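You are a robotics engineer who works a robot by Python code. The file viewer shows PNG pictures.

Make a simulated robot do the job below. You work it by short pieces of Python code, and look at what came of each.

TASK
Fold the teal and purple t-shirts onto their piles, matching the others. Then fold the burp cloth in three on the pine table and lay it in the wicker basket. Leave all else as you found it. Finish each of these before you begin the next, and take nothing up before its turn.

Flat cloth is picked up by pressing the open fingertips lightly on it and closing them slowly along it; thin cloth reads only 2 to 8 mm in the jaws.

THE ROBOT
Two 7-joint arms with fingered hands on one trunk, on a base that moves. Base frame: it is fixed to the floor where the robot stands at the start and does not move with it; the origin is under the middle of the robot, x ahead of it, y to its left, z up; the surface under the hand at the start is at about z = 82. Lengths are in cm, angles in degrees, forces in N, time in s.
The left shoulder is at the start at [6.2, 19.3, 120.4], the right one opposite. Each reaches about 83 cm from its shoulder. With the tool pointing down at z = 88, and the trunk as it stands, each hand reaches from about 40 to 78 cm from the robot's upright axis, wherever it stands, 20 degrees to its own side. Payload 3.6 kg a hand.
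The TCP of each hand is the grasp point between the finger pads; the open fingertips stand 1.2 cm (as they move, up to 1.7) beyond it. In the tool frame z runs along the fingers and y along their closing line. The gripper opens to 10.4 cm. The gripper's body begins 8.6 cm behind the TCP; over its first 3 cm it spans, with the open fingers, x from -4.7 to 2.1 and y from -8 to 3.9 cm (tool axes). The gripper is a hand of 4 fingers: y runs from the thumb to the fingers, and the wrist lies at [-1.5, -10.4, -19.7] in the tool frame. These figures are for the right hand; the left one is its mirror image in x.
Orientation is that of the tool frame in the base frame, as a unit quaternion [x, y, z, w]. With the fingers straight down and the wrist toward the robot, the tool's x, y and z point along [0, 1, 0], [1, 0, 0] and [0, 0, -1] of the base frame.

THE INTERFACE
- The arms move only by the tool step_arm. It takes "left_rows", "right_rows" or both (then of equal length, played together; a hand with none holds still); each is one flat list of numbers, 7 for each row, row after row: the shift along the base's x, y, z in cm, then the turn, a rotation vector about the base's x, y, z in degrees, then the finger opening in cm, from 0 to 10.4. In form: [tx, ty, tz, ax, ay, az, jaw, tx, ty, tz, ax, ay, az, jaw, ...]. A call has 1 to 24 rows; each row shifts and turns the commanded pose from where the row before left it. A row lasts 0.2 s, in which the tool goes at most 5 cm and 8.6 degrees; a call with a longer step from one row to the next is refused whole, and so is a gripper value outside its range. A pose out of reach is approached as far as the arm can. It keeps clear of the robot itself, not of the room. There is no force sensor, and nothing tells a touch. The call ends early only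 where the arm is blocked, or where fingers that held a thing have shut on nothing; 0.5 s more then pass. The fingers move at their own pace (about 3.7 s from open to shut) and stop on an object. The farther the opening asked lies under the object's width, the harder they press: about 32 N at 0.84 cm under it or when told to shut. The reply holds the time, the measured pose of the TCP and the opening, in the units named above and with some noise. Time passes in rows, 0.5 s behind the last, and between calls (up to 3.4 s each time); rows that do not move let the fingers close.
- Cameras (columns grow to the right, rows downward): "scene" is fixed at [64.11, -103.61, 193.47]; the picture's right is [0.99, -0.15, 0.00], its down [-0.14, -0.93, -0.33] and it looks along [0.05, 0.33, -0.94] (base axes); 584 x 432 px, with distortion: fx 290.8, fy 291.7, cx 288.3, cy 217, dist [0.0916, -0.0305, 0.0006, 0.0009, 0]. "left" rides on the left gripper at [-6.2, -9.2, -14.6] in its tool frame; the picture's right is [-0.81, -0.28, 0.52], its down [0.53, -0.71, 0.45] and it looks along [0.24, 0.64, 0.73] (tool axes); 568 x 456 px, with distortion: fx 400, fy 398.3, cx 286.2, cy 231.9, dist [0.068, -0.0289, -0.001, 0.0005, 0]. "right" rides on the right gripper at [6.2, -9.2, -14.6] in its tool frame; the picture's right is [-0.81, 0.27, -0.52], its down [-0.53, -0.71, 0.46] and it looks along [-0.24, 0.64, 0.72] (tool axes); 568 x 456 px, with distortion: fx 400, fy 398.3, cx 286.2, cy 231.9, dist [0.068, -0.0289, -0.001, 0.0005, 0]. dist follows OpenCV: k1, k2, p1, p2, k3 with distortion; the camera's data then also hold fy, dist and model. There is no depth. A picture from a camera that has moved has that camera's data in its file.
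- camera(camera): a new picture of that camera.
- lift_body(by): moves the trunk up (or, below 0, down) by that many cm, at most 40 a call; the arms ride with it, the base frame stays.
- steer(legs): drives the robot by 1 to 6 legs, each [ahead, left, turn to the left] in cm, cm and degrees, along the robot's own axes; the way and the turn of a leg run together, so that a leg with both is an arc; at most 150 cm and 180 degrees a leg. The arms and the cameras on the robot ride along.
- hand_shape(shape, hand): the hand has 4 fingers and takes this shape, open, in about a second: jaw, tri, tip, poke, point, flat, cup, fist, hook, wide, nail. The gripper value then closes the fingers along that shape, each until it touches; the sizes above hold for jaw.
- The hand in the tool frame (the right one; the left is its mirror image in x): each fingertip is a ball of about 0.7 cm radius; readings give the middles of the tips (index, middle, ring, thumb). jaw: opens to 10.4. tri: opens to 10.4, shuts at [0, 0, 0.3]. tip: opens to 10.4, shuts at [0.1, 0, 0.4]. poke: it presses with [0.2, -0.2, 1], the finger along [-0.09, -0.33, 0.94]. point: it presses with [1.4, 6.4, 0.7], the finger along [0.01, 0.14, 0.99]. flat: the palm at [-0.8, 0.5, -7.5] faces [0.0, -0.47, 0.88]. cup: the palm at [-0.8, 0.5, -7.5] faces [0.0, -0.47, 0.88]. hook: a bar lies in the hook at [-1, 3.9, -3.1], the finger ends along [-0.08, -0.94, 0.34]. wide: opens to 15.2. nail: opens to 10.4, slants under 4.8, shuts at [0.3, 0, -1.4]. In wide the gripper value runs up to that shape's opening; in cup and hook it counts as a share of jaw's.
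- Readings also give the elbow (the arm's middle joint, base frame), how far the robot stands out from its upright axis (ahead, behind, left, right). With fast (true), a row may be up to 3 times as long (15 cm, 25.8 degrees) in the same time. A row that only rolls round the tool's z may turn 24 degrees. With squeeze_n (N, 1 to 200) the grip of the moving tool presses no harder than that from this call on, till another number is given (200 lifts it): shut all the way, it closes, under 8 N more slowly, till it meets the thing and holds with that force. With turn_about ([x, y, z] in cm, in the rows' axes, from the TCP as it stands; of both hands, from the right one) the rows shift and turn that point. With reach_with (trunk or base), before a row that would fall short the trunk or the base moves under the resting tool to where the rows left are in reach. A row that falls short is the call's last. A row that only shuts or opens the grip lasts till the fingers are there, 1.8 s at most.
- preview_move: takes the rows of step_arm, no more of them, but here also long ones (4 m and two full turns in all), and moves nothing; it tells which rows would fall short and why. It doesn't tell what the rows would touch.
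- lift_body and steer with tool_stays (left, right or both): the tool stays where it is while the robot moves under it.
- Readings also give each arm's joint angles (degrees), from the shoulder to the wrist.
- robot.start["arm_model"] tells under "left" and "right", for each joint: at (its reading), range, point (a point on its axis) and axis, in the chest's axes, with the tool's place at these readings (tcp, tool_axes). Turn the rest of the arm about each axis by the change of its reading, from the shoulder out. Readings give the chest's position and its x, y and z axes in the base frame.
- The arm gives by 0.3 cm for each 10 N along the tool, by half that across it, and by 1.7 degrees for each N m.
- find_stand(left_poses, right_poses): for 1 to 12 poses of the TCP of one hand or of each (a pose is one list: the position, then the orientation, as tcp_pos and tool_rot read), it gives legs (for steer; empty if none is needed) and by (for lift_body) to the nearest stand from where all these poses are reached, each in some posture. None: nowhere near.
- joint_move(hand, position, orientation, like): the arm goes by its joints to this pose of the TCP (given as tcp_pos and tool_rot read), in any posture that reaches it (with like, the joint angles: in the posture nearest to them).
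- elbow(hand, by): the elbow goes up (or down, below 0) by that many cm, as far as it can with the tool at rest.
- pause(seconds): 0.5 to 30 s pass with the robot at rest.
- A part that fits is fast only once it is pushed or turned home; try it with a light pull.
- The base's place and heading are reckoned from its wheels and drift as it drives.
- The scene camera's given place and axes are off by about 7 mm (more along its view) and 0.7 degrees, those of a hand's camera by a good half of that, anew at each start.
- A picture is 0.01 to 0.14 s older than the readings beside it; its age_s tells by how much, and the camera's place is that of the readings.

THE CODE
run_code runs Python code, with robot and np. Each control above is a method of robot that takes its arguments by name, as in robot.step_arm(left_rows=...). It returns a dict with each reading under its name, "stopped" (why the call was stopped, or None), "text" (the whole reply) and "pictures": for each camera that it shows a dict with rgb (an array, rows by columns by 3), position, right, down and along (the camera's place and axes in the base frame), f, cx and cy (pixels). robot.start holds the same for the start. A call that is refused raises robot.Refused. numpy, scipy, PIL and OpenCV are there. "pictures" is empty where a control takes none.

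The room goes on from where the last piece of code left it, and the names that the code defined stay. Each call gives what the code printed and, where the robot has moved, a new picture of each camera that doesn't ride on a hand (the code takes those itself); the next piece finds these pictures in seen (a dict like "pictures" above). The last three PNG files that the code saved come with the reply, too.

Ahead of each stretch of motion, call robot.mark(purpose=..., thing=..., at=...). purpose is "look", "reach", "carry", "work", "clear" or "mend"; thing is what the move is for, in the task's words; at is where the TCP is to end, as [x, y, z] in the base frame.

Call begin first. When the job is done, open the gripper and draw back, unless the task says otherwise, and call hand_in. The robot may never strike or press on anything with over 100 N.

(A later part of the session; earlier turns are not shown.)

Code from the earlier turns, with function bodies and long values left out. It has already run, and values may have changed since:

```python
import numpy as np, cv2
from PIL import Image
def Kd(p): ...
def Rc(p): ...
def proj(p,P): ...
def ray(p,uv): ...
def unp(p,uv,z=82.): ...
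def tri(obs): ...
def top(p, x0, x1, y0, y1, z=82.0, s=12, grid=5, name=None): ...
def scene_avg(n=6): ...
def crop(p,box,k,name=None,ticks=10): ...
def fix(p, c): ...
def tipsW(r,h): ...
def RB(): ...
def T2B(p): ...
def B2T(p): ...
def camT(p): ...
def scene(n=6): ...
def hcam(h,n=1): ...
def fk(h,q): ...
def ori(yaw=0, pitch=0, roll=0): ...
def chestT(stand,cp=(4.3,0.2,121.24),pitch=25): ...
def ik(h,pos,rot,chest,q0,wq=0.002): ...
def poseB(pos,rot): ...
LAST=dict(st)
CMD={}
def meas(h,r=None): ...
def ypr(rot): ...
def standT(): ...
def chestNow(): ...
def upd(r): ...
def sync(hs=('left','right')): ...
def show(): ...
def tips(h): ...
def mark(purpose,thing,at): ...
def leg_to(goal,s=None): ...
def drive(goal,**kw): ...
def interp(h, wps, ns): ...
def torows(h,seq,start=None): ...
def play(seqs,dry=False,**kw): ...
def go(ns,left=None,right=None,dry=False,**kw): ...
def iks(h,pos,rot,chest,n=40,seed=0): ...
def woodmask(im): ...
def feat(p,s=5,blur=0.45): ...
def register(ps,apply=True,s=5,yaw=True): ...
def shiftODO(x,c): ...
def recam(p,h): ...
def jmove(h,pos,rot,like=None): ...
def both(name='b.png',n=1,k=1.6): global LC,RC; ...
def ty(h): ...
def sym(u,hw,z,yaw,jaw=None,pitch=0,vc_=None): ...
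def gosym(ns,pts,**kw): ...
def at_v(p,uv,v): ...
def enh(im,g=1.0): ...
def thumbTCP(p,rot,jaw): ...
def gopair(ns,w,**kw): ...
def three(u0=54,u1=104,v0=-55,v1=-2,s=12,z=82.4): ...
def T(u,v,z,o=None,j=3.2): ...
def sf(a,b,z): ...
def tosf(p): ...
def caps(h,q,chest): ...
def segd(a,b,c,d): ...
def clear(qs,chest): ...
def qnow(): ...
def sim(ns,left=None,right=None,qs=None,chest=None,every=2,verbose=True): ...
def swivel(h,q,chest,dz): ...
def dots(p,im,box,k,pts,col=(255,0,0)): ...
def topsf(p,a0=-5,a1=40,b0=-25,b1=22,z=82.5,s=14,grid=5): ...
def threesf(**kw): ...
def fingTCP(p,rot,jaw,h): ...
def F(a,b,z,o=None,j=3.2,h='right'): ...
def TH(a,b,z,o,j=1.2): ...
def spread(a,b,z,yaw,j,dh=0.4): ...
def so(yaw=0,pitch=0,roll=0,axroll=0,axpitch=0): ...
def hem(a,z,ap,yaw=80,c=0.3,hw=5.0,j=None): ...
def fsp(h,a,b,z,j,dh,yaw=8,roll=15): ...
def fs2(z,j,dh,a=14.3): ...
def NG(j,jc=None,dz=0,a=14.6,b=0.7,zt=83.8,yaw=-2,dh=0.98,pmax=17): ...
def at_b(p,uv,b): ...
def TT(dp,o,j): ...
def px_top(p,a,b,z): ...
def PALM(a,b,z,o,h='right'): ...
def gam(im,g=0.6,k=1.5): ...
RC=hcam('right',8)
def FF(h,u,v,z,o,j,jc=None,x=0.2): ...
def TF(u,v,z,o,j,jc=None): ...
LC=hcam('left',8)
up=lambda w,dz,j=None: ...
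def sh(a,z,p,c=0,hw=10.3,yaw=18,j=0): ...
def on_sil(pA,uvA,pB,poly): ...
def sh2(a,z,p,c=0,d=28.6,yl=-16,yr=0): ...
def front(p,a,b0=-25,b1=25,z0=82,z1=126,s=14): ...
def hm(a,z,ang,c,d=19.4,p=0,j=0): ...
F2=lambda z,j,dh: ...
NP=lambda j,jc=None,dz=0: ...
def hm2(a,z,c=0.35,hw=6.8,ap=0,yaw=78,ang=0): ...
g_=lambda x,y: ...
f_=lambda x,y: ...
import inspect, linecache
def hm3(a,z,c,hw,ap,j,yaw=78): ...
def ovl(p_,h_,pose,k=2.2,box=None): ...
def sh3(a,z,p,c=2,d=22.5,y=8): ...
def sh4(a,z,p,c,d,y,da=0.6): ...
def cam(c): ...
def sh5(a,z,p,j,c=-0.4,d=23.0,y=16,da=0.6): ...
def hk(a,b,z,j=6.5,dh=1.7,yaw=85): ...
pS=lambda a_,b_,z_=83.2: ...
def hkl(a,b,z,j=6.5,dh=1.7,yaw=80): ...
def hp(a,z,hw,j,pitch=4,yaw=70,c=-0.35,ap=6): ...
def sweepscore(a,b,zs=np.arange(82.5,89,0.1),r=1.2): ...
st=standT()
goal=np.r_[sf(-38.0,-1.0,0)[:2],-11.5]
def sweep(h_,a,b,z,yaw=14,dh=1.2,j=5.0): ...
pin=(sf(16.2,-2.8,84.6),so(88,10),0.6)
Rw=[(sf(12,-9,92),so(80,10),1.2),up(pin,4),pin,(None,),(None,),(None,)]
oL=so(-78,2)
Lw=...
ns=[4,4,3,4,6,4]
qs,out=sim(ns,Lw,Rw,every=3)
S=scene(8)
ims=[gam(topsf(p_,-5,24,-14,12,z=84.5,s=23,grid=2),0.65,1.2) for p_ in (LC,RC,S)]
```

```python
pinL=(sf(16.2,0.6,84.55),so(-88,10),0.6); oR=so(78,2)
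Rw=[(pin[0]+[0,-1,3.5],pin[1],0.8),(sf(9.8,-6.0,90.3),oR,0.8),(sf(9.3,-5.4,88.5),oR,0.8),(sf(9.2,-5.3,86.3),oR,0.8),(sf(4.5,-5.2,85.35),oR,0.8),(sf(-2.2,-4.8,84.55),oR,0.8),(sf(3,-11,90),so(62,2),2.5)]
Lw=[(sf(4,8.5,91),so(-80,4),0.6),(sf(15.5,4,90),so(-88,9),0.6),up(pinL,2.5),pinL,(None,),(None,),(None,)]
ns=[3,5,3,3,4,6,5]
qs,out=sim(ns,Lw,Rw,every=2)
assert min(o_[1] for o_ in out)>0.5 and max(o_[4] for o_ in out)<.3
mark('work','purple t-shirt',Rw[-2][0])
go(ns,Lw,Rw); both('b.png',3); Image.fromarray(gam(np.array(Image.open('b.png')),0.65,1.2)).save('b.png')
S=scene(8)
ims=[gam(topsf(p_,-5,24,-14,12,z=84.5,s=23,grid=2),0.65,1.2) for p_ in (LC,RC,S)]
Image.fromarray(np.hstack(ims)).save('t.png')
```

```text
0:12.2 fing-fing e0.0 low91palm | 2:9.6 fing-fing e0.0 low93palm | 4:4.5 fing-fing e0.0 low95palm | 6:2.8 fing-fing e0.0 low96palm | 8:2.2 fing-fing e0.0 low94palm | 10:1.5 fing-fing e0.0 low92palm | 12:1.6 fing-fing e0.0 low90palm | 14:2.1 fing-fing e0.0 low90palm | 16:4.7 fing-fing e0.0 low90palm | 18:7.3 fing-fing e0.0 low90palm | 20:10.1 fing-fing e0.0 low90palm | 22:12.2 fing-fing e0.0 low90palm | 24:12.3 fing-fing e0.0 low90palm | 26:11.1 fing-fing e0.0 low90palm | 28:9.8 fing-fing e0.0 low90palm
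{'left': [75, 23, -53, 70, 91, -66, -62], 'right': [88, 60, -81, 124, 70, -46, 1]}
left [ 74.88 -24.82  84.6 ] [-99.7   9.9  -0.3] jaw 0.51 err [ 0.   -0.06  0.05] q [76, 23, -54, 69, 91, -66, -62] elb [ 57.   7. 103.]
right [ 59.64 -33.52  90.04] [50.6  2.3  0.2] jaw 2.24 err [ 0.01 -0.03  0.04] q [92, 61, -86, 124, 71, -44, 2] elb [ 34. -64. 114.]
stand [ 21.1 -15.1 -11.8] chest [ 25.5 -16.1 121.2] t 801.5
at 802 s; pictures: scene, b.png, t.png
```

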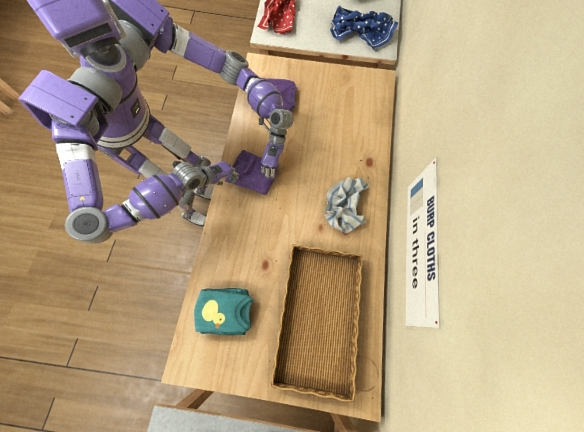

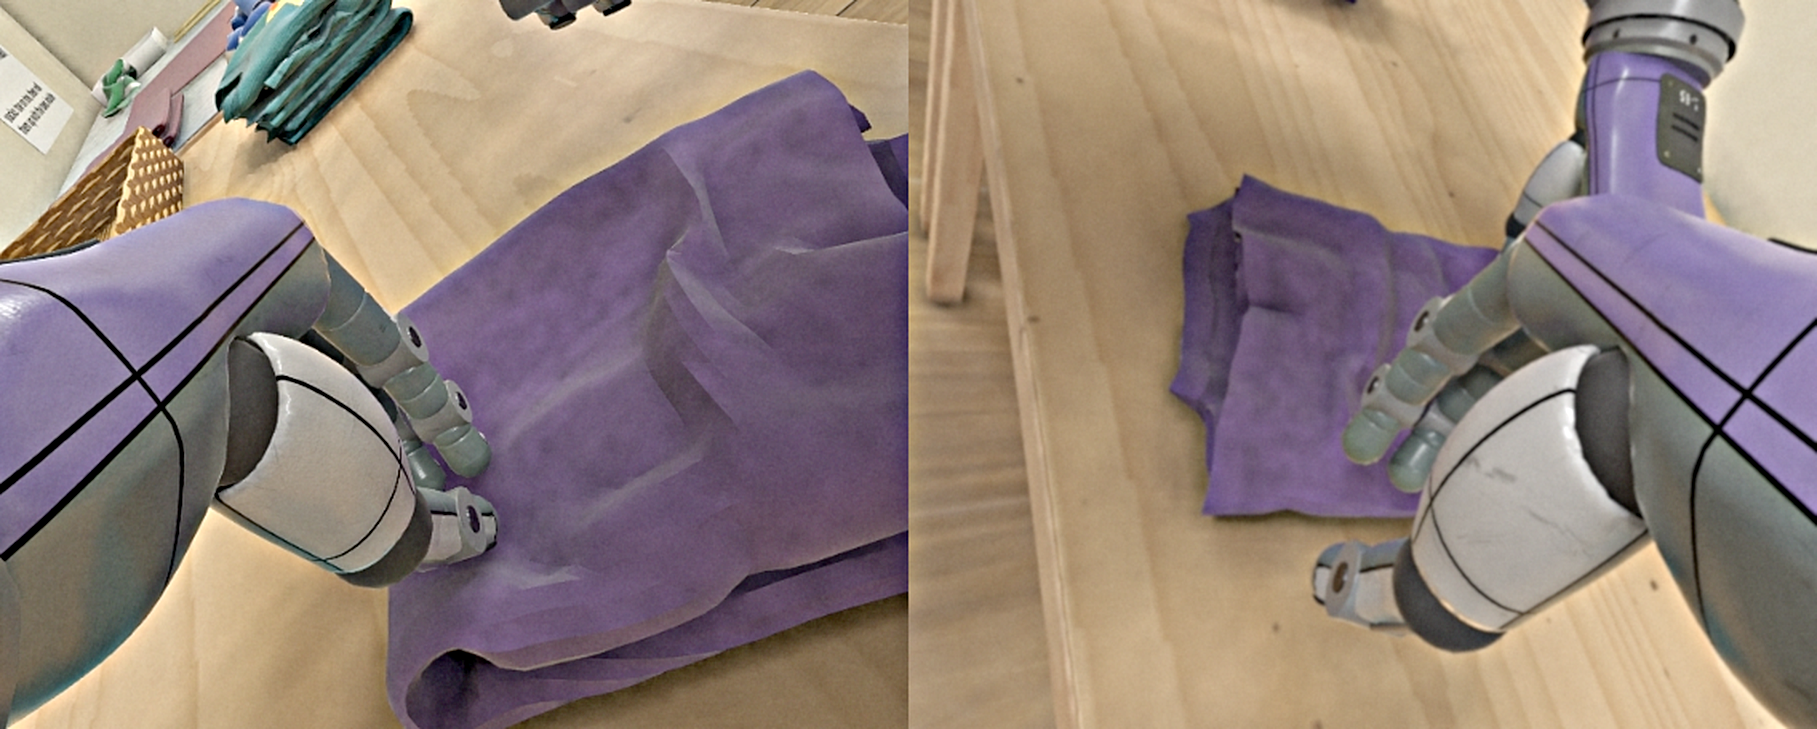

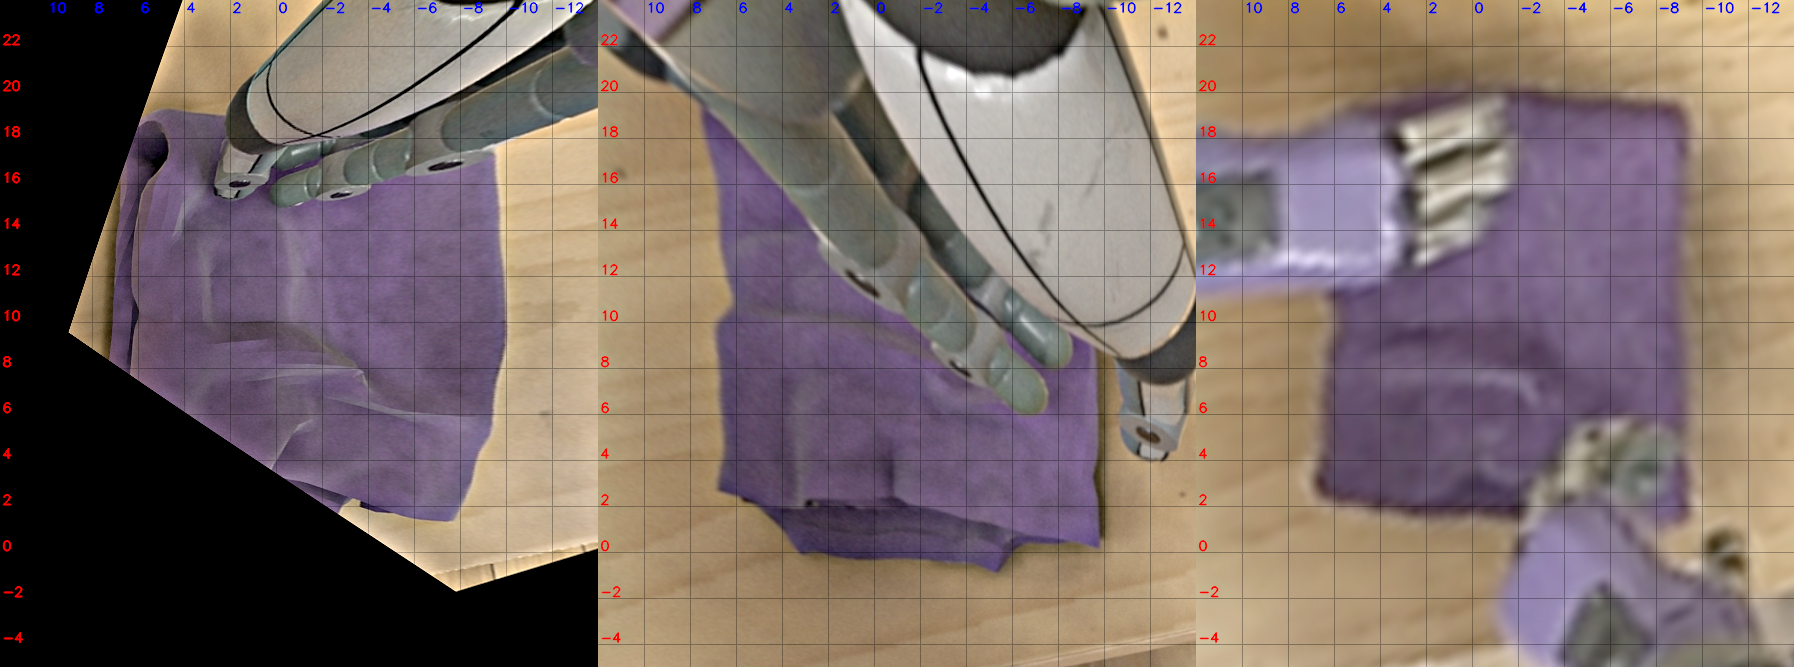

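```python
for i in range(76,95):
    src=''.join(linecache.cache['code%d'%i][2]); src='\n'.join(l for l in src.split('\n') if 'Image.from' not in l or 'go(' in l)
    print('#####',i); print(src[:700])
def NG2(h_,j,jc=None,dz=0,a=15.7,b=3.6,zt=83.85,yaw=14,roll=12,dh=0.9,pmax=17):
    sg=1 if h_=='right' else -1
    p=-min(pmax,np.degrees(np.arcsin(dh/(j+1.33)))); o=so(sg*yaw,p,0,sg*roll)
    return (thumbTCP(sf(a,b,zt+dz),o,j),o,j if jc is None else jc)
def tipsof(h_,pose):
    j=pose[2]; sg=1 if h_=='right' else -1
    T=np.array([[0.6*sg,j/2+0.7,0.35],[-1.1*sg,j/2+0.7,0.35],[-2.75*sg,j/2+0.8,0],[0,-j/2-0.7,0.3]])
    return [np.r_[tosf(t),round(t[2],2)].tolist() for t in pose[0]+pose[1].apply(T)]
for yw,rl in((14,12),(8,15),(20,10),(5,18),(12,16)):
    Lp=NG2('left',4.6,b=4.0,yaw=yw,roll=rl); Rp=NG2('right',4.6,b=-6.4,yaw=yw,roll=rl)
    qs,out=sim([6,6,4],[up(Lp,6),Lp,NG2('left',1.3,0,b=4.0,yaw=yw,roll=rl)],[up(Rp,6),Rp,NG2('right',1.3,0,b=-6.4,yaw=yw,roll=rl)],every=4,verbose=False)
    print(yw,rl,out[-2:],tipsof('left',Lp))
```

```text
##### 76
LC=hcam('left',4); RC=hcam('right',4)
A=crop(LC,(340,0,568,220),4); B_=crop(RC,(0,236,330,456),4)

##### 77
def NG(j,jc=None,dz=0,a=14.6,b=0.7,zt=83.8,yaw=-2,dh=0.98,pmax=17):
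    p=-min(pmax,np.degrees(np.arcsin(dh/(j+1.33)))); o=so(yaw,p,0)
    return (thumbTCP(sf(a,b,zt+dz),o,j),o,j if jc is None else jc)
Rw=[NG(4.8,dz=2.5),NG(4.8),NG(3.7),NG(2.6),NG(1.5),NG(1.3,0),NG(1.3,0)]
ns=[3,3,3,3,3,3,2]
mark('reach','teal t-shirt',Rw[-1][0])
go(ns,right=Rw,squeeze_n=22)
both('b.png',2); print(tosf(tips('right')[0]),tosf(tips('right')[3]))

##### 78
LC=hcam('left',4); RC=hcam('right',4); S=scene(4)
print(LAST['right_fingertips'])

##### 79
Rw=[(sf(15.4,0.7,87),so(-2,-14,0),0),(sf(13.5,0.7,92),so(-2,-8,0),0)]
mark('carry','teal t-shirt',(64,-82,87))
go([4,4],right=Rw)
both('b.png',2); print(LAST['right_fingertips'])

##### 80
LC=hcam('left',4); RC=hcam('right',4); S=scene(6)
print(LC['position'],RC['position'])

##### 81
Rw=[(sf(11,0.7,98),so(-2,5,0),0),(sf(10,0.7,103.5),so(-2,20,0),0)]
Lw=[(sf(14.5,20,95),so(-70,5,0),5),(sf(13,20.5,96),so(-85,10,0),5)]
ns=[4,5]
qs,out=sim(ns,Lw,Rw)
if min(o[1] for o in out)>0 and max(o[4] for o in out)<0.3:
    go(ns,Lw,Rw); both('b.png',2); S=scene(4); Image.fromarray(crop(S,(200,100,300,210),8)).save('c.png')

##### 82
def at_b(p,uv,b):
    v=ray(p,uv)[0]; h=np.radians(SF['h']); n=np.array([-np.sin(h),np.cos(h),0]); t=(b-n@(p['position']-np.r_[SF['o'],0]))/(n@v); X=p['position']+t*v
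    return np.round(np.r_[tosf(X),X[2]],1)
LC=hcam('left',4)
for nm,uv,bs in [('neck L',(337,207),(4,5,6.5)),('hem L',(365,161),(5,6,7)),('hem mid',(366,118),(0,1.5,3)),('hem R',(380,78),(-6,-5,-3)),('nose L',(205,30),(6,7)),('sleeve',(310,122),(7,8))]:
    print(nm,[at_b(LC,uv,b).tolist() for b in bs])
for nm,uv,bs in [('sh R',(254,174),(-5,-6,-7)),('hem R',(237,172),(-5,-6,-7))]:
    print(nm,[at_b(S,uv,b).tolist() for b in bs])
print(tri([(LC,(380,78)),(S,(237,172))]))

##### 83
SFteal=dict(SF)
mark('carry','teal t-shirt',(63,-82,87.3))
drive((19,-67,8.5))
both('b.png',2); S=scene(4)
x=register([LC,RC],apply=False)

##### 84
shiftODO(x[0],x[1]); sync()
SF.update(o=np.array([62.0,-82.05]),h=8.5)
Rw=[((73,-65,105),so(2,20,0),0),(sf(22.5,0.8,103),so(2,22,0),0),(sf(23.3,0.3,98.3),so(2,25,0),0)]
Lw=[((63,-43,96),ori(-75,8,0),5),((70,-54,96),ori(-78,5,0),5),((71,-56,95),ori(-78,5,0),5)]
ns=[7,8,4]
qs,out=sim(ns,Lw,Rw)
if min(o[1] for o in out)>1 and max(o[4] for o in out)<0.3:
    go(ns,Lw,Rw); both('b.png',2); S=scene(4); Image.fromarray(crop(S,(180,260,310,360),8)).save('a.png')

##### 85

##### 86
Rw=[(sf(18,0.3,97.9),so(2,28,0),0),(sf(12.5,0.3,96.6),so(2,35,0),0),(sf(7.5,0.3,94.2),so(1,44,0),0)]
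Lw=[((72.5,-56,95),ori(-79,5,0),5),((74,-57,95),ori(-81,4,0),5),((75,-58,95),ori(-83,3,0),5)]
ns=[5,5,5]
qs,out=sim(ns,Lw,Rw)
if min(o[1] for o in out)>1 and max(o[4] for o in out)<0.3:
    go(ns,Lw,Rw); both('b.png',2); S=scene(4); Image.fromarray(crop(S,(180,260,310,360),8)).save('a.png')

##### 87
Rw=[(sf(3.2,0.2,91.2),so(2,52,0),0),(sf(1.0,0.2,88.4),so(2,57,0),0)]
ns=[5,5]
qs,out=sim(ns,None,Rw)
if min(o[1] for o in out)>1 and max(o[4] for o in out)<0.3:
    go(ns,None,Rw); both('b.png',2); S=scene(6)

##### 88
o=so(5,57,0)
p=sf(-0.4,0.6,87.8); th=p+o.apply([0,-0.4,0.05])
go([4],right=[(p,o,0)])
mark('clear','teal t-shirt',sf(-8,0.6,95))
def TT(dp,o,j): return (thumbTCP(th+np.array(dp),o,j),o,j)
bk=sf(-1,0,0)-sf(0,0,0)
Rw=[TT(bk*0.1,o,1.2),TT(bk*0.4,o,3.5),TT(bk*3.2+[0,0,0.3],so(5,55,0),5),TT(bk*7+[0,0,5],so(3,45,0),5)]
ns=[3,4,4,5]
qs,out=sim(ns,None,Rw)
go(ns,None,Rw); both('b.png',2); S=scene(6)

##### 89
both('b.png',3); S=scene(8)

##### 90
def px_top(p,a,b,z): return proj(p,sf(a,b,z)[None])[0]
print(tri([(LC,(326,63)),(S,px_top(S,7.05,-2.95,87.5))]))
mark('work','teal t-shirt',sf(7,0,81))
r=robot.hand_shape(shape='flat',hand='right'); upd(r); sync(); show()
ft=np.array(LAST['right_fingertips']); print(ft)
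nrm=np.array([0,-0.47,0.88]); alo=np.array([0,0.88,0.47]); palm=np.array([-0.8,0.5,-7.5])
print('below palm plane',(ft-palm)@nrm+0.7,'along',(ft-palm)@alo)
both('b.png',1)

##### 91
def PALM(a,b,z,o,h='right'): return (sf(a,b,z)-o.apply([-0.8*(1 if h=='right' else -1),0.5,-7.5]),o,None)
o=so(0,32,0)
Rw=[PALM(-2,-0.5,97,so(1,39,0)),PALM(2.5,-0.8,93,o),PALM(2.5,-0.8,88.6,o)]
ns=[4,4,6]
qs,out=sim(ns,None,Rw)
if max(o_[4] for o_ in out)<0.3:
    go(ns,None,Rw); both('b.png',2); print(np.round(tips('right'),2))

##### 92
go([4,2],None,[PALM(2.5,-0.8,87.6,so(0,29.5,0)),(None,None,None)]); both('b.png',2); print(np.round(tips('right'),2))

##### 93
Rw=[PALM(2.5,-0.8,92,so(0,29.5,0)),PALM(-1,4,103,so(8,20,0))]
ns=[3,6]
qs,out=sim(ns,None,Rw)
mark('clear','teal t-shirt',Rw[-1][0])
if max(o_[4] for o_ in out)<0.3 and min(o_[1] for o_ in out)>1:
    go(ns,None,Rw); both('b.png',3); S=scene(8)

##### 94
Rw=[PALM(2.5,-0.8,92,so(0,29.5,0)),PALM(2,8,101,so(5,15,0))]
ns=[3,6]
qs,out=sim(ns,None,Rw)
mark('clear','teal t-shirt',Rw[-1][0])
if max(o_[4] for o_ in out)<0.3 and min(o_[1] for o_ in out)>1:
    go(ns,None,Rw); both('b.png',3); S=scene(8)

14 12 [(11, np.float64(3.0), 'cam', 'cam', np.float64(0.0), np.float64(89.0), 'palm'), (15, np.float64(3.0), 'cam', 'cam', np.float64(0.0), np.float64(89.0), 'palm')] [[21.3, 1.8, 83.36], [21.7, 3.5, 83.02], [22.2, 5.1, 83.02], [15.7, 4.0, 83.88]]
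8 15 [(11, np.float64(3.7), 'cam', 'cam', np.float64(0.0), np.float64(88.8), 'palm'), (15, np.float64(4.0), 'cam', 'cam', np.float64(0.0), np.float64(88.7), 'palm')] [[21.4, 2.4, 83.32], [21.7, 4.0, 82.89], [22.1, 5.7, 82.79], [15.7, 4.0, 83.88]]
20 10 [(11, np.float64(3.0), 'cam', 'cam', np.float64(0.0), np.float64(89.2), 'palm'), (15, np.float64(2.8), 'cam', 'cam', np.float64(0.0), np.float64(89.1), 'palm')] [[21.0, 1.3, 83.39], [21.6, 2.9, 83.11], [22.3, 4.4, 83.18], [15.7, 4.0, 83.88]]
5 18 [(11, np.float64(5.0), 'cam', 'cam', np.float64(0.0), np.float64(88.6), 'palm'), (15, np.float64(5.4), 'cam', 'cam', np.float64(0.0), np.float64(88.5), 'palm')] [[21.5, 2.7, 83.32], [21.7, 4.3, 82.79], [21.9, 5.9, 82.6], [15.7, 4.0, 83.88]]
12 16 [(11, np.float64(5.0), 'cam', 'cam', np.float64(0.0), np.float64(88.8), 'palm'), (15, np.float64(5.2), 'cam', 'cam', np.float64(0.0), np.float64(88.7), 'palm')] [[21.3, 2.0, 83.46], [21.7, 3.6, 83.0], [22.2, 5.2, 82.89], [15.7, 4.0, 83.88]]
at 802 s; pictures: none, as the robot has not moved
```

```python
GL=lambda j,jc=None,dz=0: NG2('left',j,jc,dz,a=15.5,b=4.0,yaw=14,roll=10.5,dh=1.05,pmax=19)
GR=lambda j,jc=None,dz=0: NG2('right',j,jc,dz,a=15.6,b=-6.4,yaw=14,roll=10.5,dh=1.05,pmax=19)
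Lw=[(pinL[0]+[0,1,4.5],so(-80,6),1.5),(sf(17,6,91.5),so(-42,-4,0,-6),3.6),GL(4.8,dz=5),GL(4.8,dz=3.2)]
Rw=[(sf(6,-11,91),so(45,0),3),(sf(14,-9,91),so(26,-6,0,7),4.2),GR(4.8,dz=4.5),GR(4.8,dz=2.8)]
ns=[3,6,5,2]
qs,out=sim(ns+[3],Lw+[GL(4.8)],Rw+[GR(4.8)],every=2)
assert min(o_[1] for o_ in out)>1 and max(o_[4] for o_ in out)<.3
mark('reach','purple t-shirt',GR(4.8)[0])
go(ns,Lw,Rw); both('b.png',3); S=scene(8)
Image.fromarray(np.hstack([ovl(LC,'left',GL(4.8),box=(150,130,568,456)),ovl(RC,'right',GR(4.8),box=(0,130,418,456))])).save('a.png')
ims=[gam(topsf(p_,-3,26,-14,12,z=84.0,s=23,grid=2),0.65,1.2) for p_ in (LC,RC,S)]
Image.fromarray(np.hstack(ims)).save('t.png')
print(tipsof('left',GL(4.8)),tipsof('right',GR(4.8)))
```

```text
0:9.2 fing-fing e0.0 low92palm | 2:7.9 fing-fing e0.0 low94palm | 4:7.8 fing-fing e0.0 low96palm | 6:8.7 fing-fing e0.0 low96palm | 8:9.3 fing-fing e0.0 low96palm | 10:7.4 fing-fing e0.0 low96palm | 12:3.5 cam-cam e0.0 low94palm | 14:2.0 cam-cam e0.0 low93palm | 16:2.0 cam-cam e0.0 low91palm | 18:2.0 cam-cam e0.0 low89palm
{'left': [72, 25, -55, 87, 42, -68, 36], 'right': [89, 31, -81, 86, 55, -55, 47]}
left [ 77.68 -22.76  87.07] [-27.1  -7.2 -10.4] jaw 4.67 err [ 0.05 -0.13  0.08] q [76, 27, -56, 89, 46, -71, 38] elb [ 57.   9. 104.]
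right [ 76.02 -31.33  86.56] [ 4.  -7.  10.3] jaw 4.62 err [ 0.06  0.01 -0.03] q [92, 32, -81, 88, 57, -57, 48] elb [ 46. -55. 110.]
stand [ 21.1 -15.1 -11.8] chest [ 25.5 -16.  121.2] t 805.4
[[21.2, 1.8, 83.17], [21.6, 3.4, 82.87], [22.2, 5.0, 82.9], [15.5, 4.0, 83.89]] [[21.3, -4.2, 83.17], [21.7, -5.8, 82.87], [22.3, -7.4, 82.9], [15.6, -6.4, 83.89]]
at 805 s; pictures: scene, b.png, a.png, t.png
```

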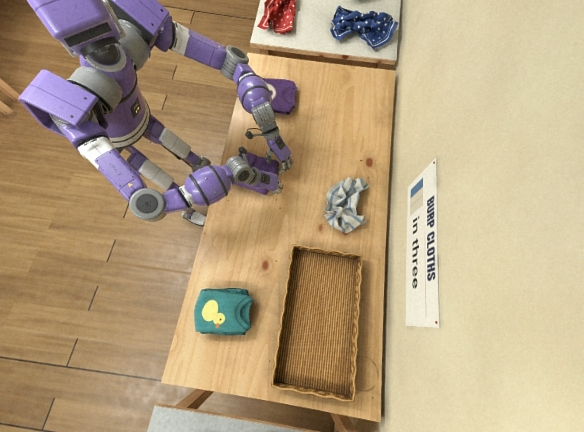

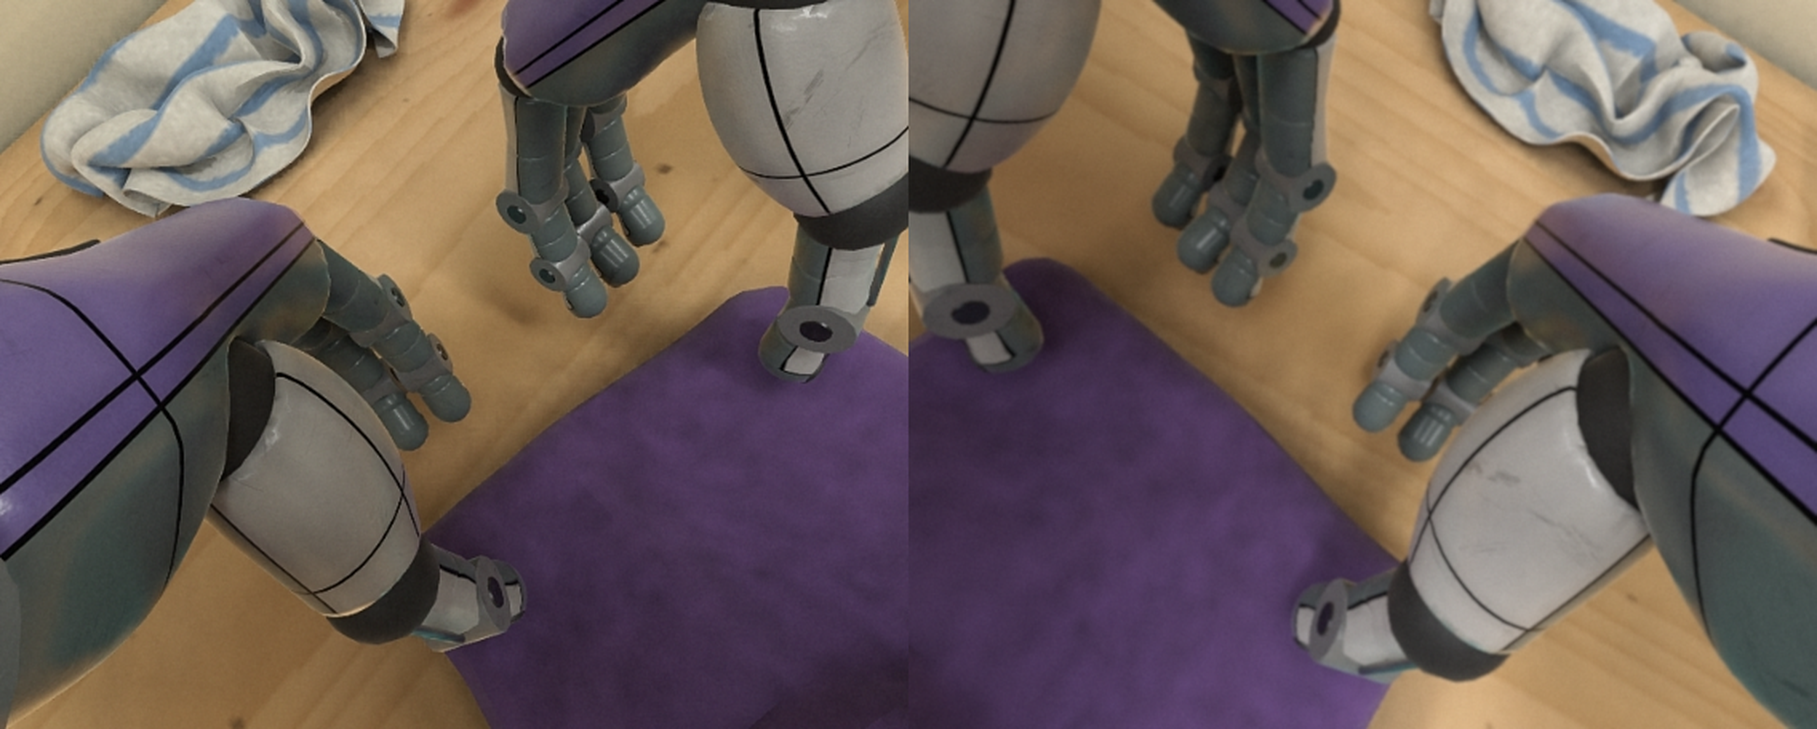

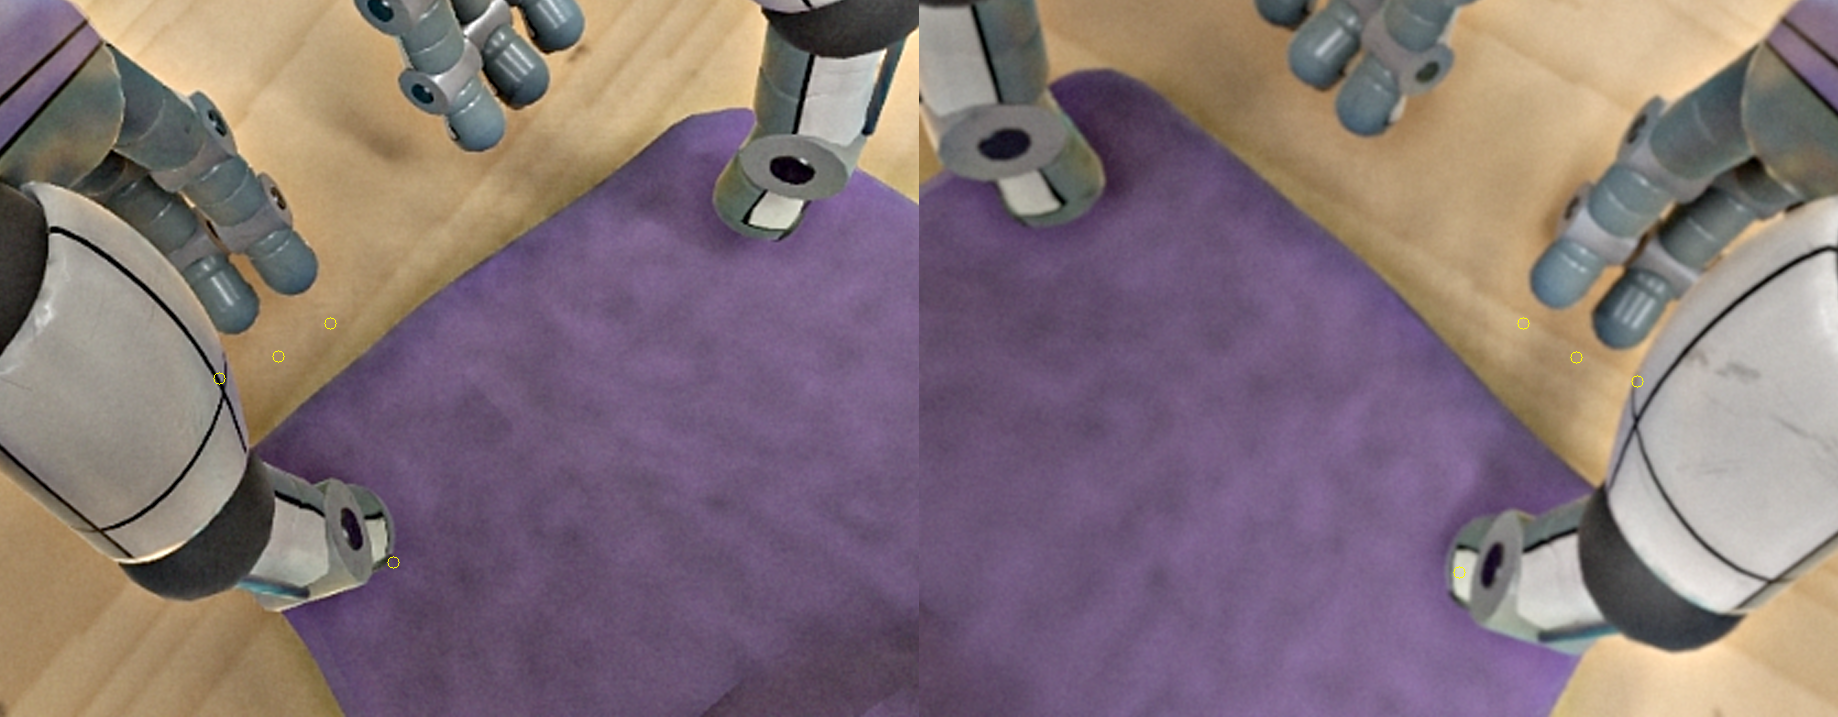

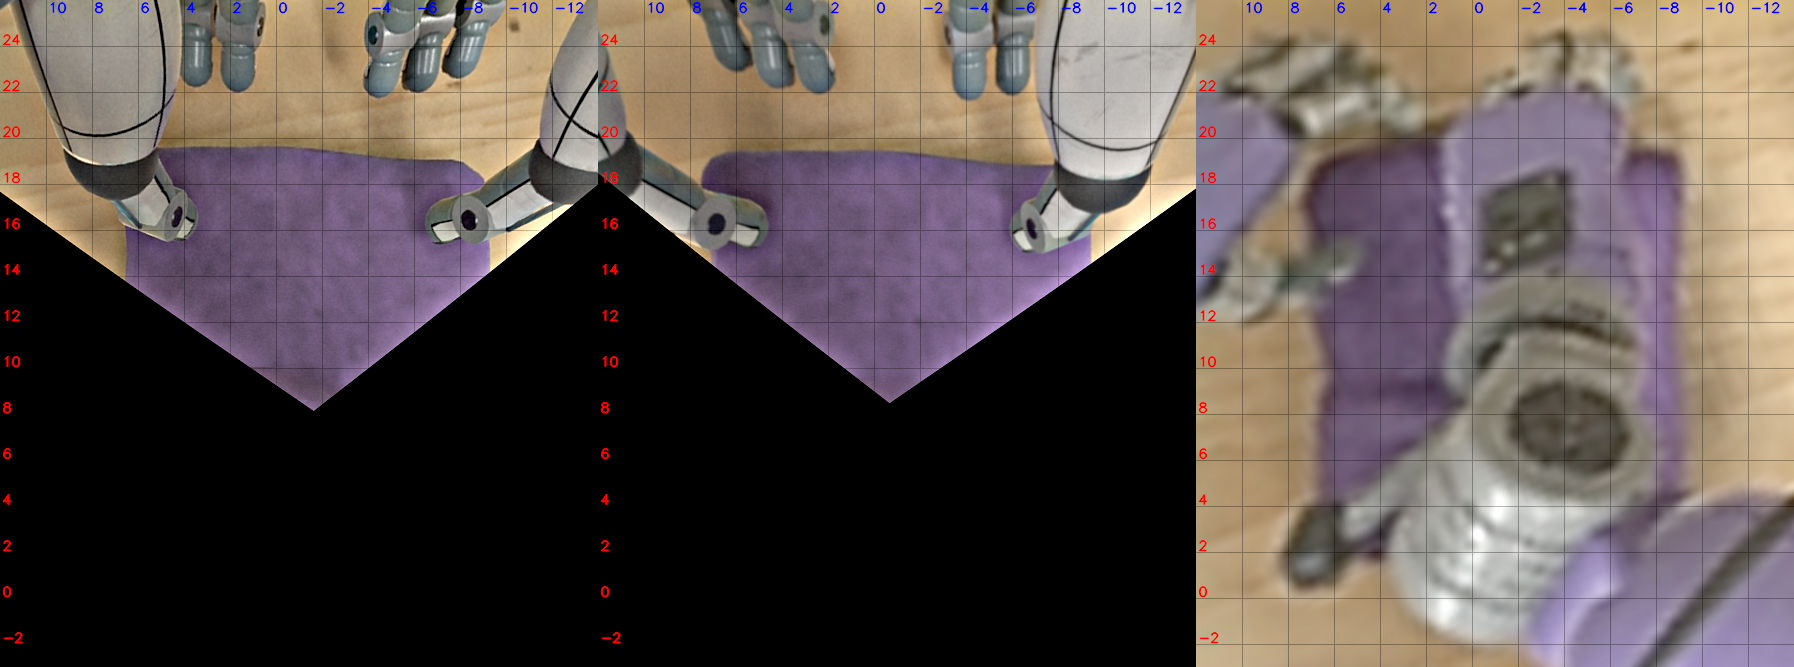

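```python
GL=lambda j,jc=None,dz=0: NG2('left',j,jc,dz,a=15.7,b=3.9,yaw=14,roll=10.5,dh=1.05,pmax=19)
GR=lambda j,jc=None,dz=0: NG2('right',j,jc,dz,a=15.3,b=-6.4,yaw=14,roll=10.5,dh=1.05,pmax=19)
js=[(4.6,),(3.6,),(2.6,),(1.5,),(1.3,0),(1.3,0)]
Lw=[GL(*x) for x in js]; Rw=[GR(*x) for x in js]; ns=[4,3,3,3,3,2]
qs,out=sim(ns,Lw,Rw,every=3)
assert min(o_[1] for o_ in out)>1 and max(o_[4] for o_ in out)<.3
go(ns,Lw,Rw,squeeze_n=22); both('c.png',2)
print(LAST['left_fingertips'],LAST['right_fingertips'])
bL=tosf(CMD['left'][0]); bR=tosf(CMD['right'][0]); print(bL,bR)
HW=(bL[1]-bR[1])/2+0.15; C0=(bL[1]+bR[1])/2; DA=(bL[0]-bR[0])/2
def NN(a,z,p,c=None,j=0,hw=None):
    c=C0 if c is None else c; hw=hw or HW
    return (sf(a+DA,c+hw,z),so(-14,-19,0,-10.5,p+19),j),(sf(a-DA,c-hw,z),so(14,-19,0,10.5,p+19),j)
w=[NN(16.4,87,-15),NN(14.4,92,-8)]
qs,out=sim([4,4],[x[0] for x in w],[x[1] for x in w],every=3)
mark('carry','purple t-shirt',(62.5,8.4,88))
gopair([4,4],w); both('b.png',3); Image.fromarray(gam(np.array(Image.open('b.png')),0.65,1.2)).save('b.png')
print(LAST['left_fingertips'],LAST['right_fingertips'])
```

```text
2:1.9 cam-cam e0.0 low89palm | 5:1.9 cam-cam e0.0 low89palm | 8:1.9 cam-cam e0.0 low89palm | 11:1.8 cam-cam e0.0 low89palm | 14:1.8 cam-cam e0.0 low89palm | 17:1.8 cam-cam e0.0 low89palm
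{'left': [77, 24, -58, 82, 51, -74, 33], 'right': [92, 30, -82, 83, 65, -61, 42]}
left [ 76.25 -22.07  83.89] [-28.7 -16.2 -10.5] jaw 0.69 err [-0.   -0.06  0.09] q [77, 24, -59, 82, 52, -74, 34] elb [ 57.   8. 104.]
right [ 74.   -31.34  83.79] [  5.6 -16.3  11. ] jaw 1.08 err [ 0.06  0.03 -0.01] q [91, 30, -82, 82, 65, -61, 41] elb [ 46. -53. 109.]
stand [ 21.1 -15.1 -11.8] chest [ 25.5 -16.1 121.3] t 809.8
[[-0.39, 1.13, 0.44], [1.16, 1.06, 0.33], [2.81, 0.54, 0.09], [-0.04, -0.63, 0.11]] [[0.76, 1.36, 0.34], [-1.11, 1.17, 0.26], [-2.72, 0.92, 0.05], [0.14, -0.74, 0.08]]
[17.   3.6] [16.6 -6.1]
1:2.0 cam-cam e0.0 low90palm | 4:2.2 cam-cam e0.0 low93palm | 7:2.2 cam-cam e0.0 low97palm
{'left': [78, 32, -56, 105, 45, -80, 45], 'right': [95, 39, -79, 105, 54, -67, 55]}
left [ 74.   -21.49  92.06] [-28.1  -5.8  -7.3] jaw 0.66 err [ 0.06 -0.14  0.06] q [78, 31, -56, 104, 45, -80, 44] elb [ 57.  11. 105.]
right [ 71.54 -31.05  91.98] [ 5.1 -5.5  7.3] jaw 0.74 err [-0.01  0.03 -0.02] q [96, 39, -80, 106, 54, -66, 55] elb [ 44. -57. 112.]
stand [ 21.1 -15.1 -11.8] chest [ 25.5 -16.  121.3] t 813.5
[[-0.4, 1.25, 0.4], [1.16, 1.06, 0.33], [2.81, 0.54, 0.09], [-0.1, -0.6, 0.1]] [[0.48, 1.33, 0.41], [-1.03, 1.11, 0.28], [-2.82, 0.76, 0.1], [0.05, -0.76, 0.28]]
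at 814 s; pictures: scene, c.png, b.png
```

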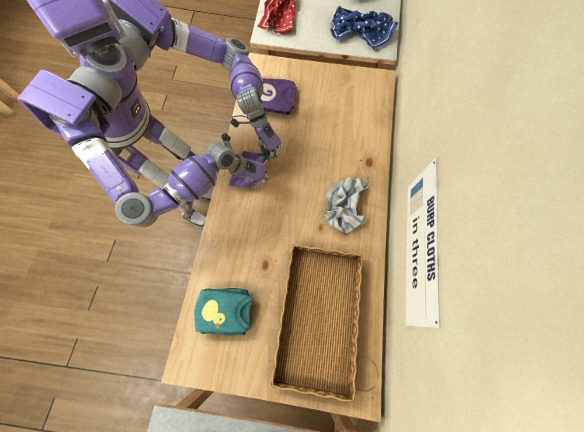

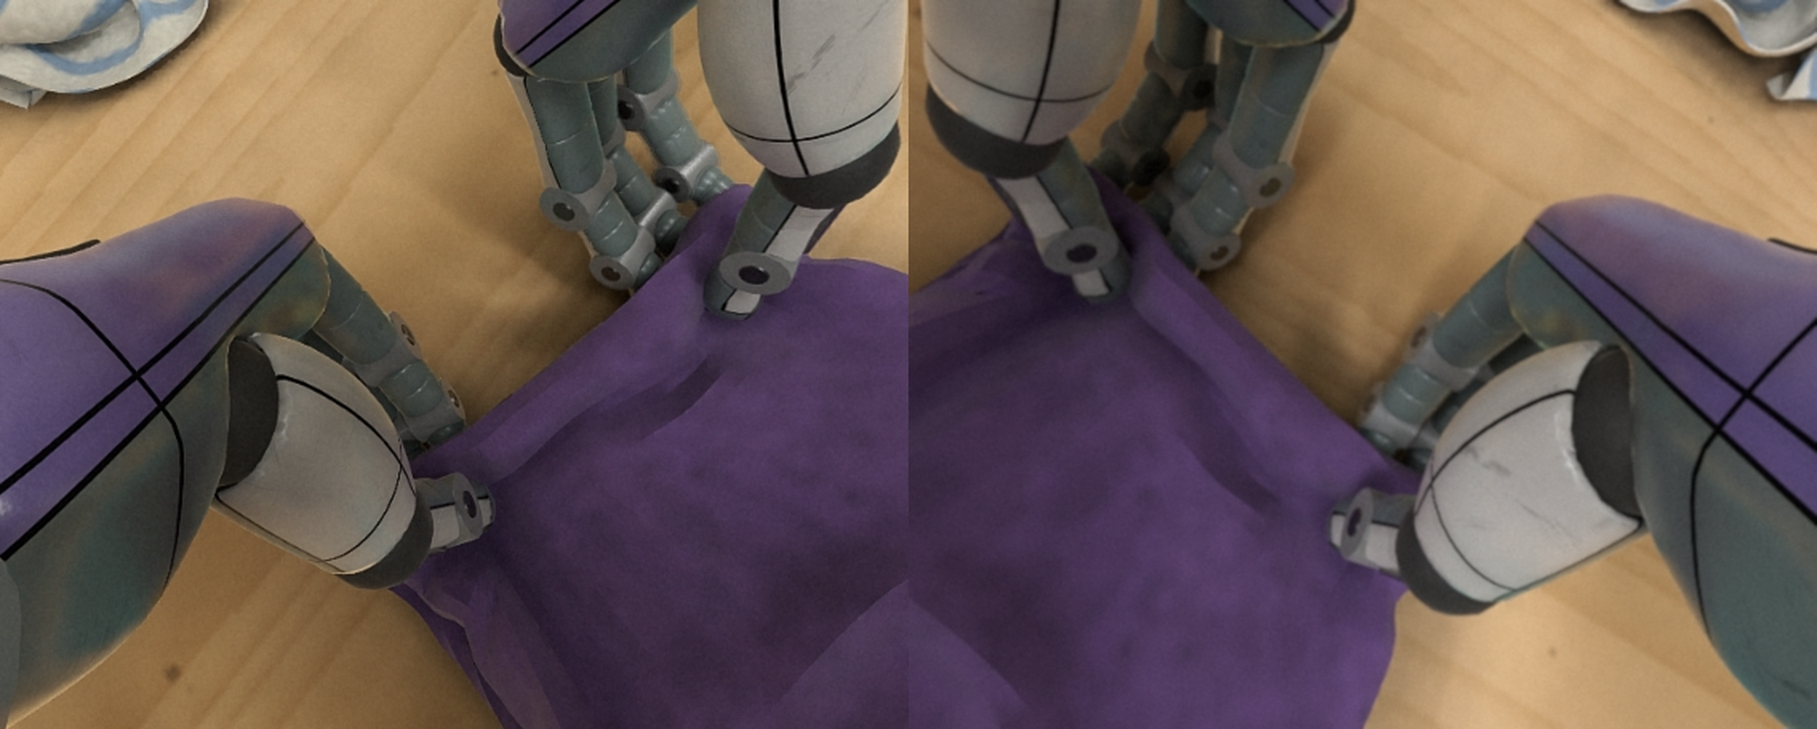

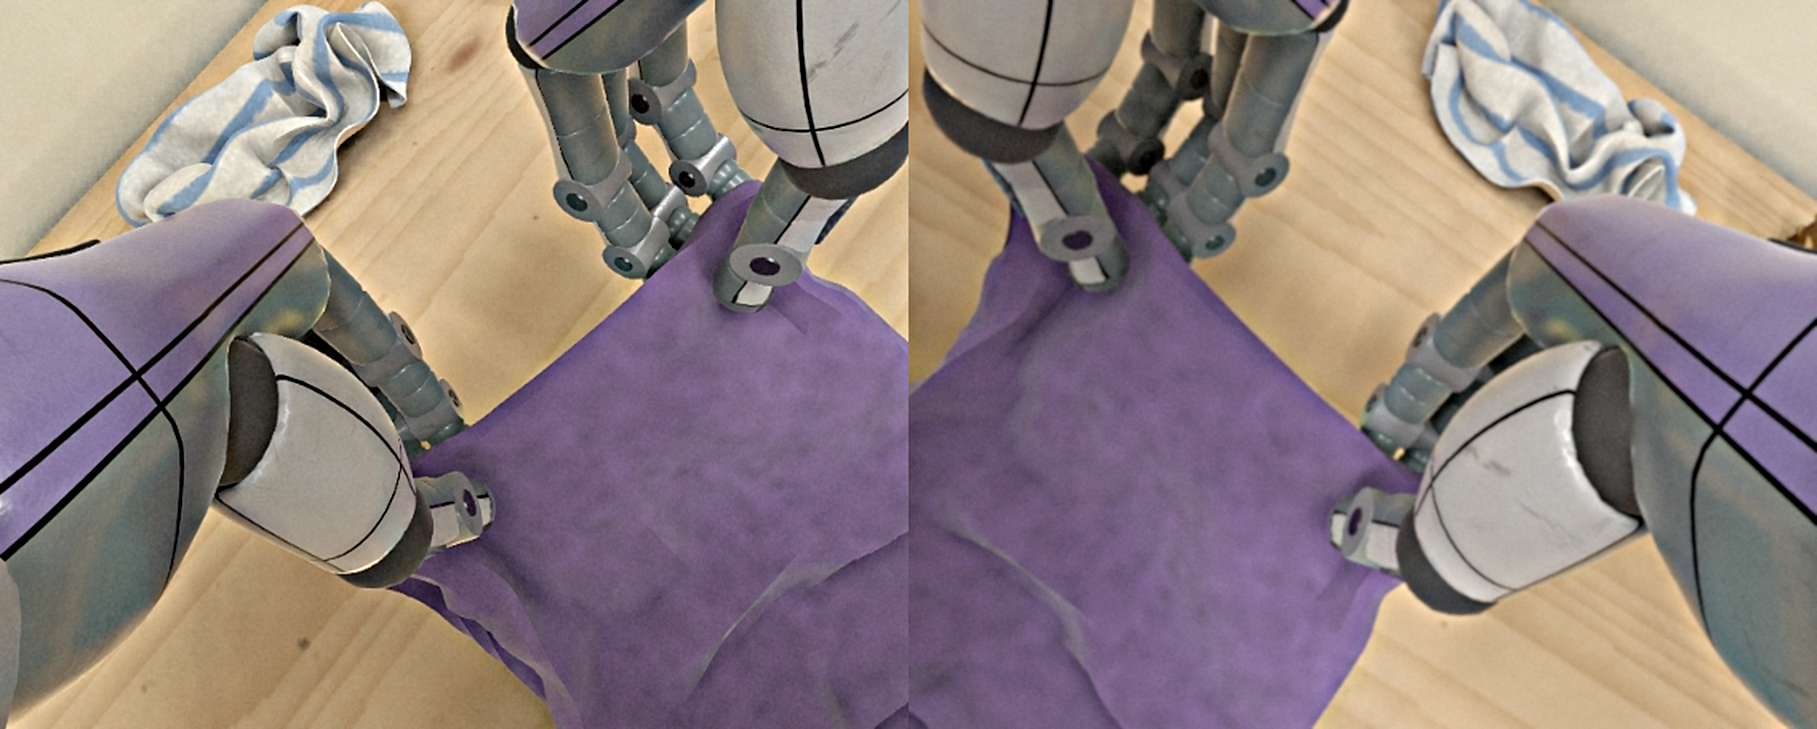

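```python
w=[NN(12,98,3),NN(12,105.5,12)]
ns=[5,6]
qs,out=sim(ns,[x[0] for x in w],[x[1] for x in w],every=2); r=gopair(ns,w,dry=True)
assert min(o_[1] for o_ in out)>1 and max(o_[4] for o_ in out)<.3 and 'every row' in r['text']
gopair(ns,w); both('b.png',3); Image.fromarray(gam(np.array(Image.open('b.png')),0.65,1.2)).save('b.png')
S=scene(8); Image.fromarray(gam(crop(S,(210,100,310,200),8),0.6,1.2)).save('c.png')
print(LAST['left_fingertips'],LAST['right_fingertips'])
```

```text
0:2.2 cam-cam e0.0 low98palm | 2:2.2 cam-cam e0.0 low100upper | 4:2.2 cam-cam e0.0 low100upper | 6:2.2 cam-cam e0.0 low101upper | 8:2.2 cam-cam e0.0 low102upper | 10:2.2 cam-cam e0.0 low103upper
{'left': [84, 35, -51, 127, 37, -90, 53], 'right': [104, 45, -74, 128, 44, -77, 66]}
left rows 11 max step 1.37 2.2
right rows 11 max step 1.37 2.2
every row is in reach
left fingertips at the last pose, as now bent (base frame): [[63.6, -42.1, 105.4], [64.5, -40.9, 105.4], [65.4, -39.3, 105.5], [62.6, -40.5, 105.3]]
right fingertips at the last pose, as now bent (base frame): [[59.4, -49.2, 105.4], [58.9, -50.6, 105.4], [58.2, -52.3, 105.5], [57.3, -49.2, 105.1]]
left [ 71.63 -21.01 105.46] [-28.7  13.4  -1.6] jaw 0.6 err [ 0.04 -0.13 -0.04] q [84, 35, -52, 127, 37, -90, 52] elb [ 58.  13. 108.]
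right [ 69.26 -30.58 105.46] [ 5.6 13.3  1.7] jaw 0.72 err [ 0.06  0.02 -0.04] q [105, 45, -75, 128, 44, -77, 66] elb [ 42. -60. 117.]
stand [ 21.1 -15.1 -11.8] chest [ 25.5 -16.  121.3] t 816.2
[[-0.65, 1.27, 0.37], [1.23, 1.03, 0.43], [2.81, 0.54, 0.09], [-0.22, -0.68, 0.1]] [[0.48, 1.33, 0.41], [-1.05, 1.25, 0.41], [-2.82, 0.76, 0.1], [0.06, -0.62, 0.11]]
at 817 s; pictures: scene, b.png, c.png
```

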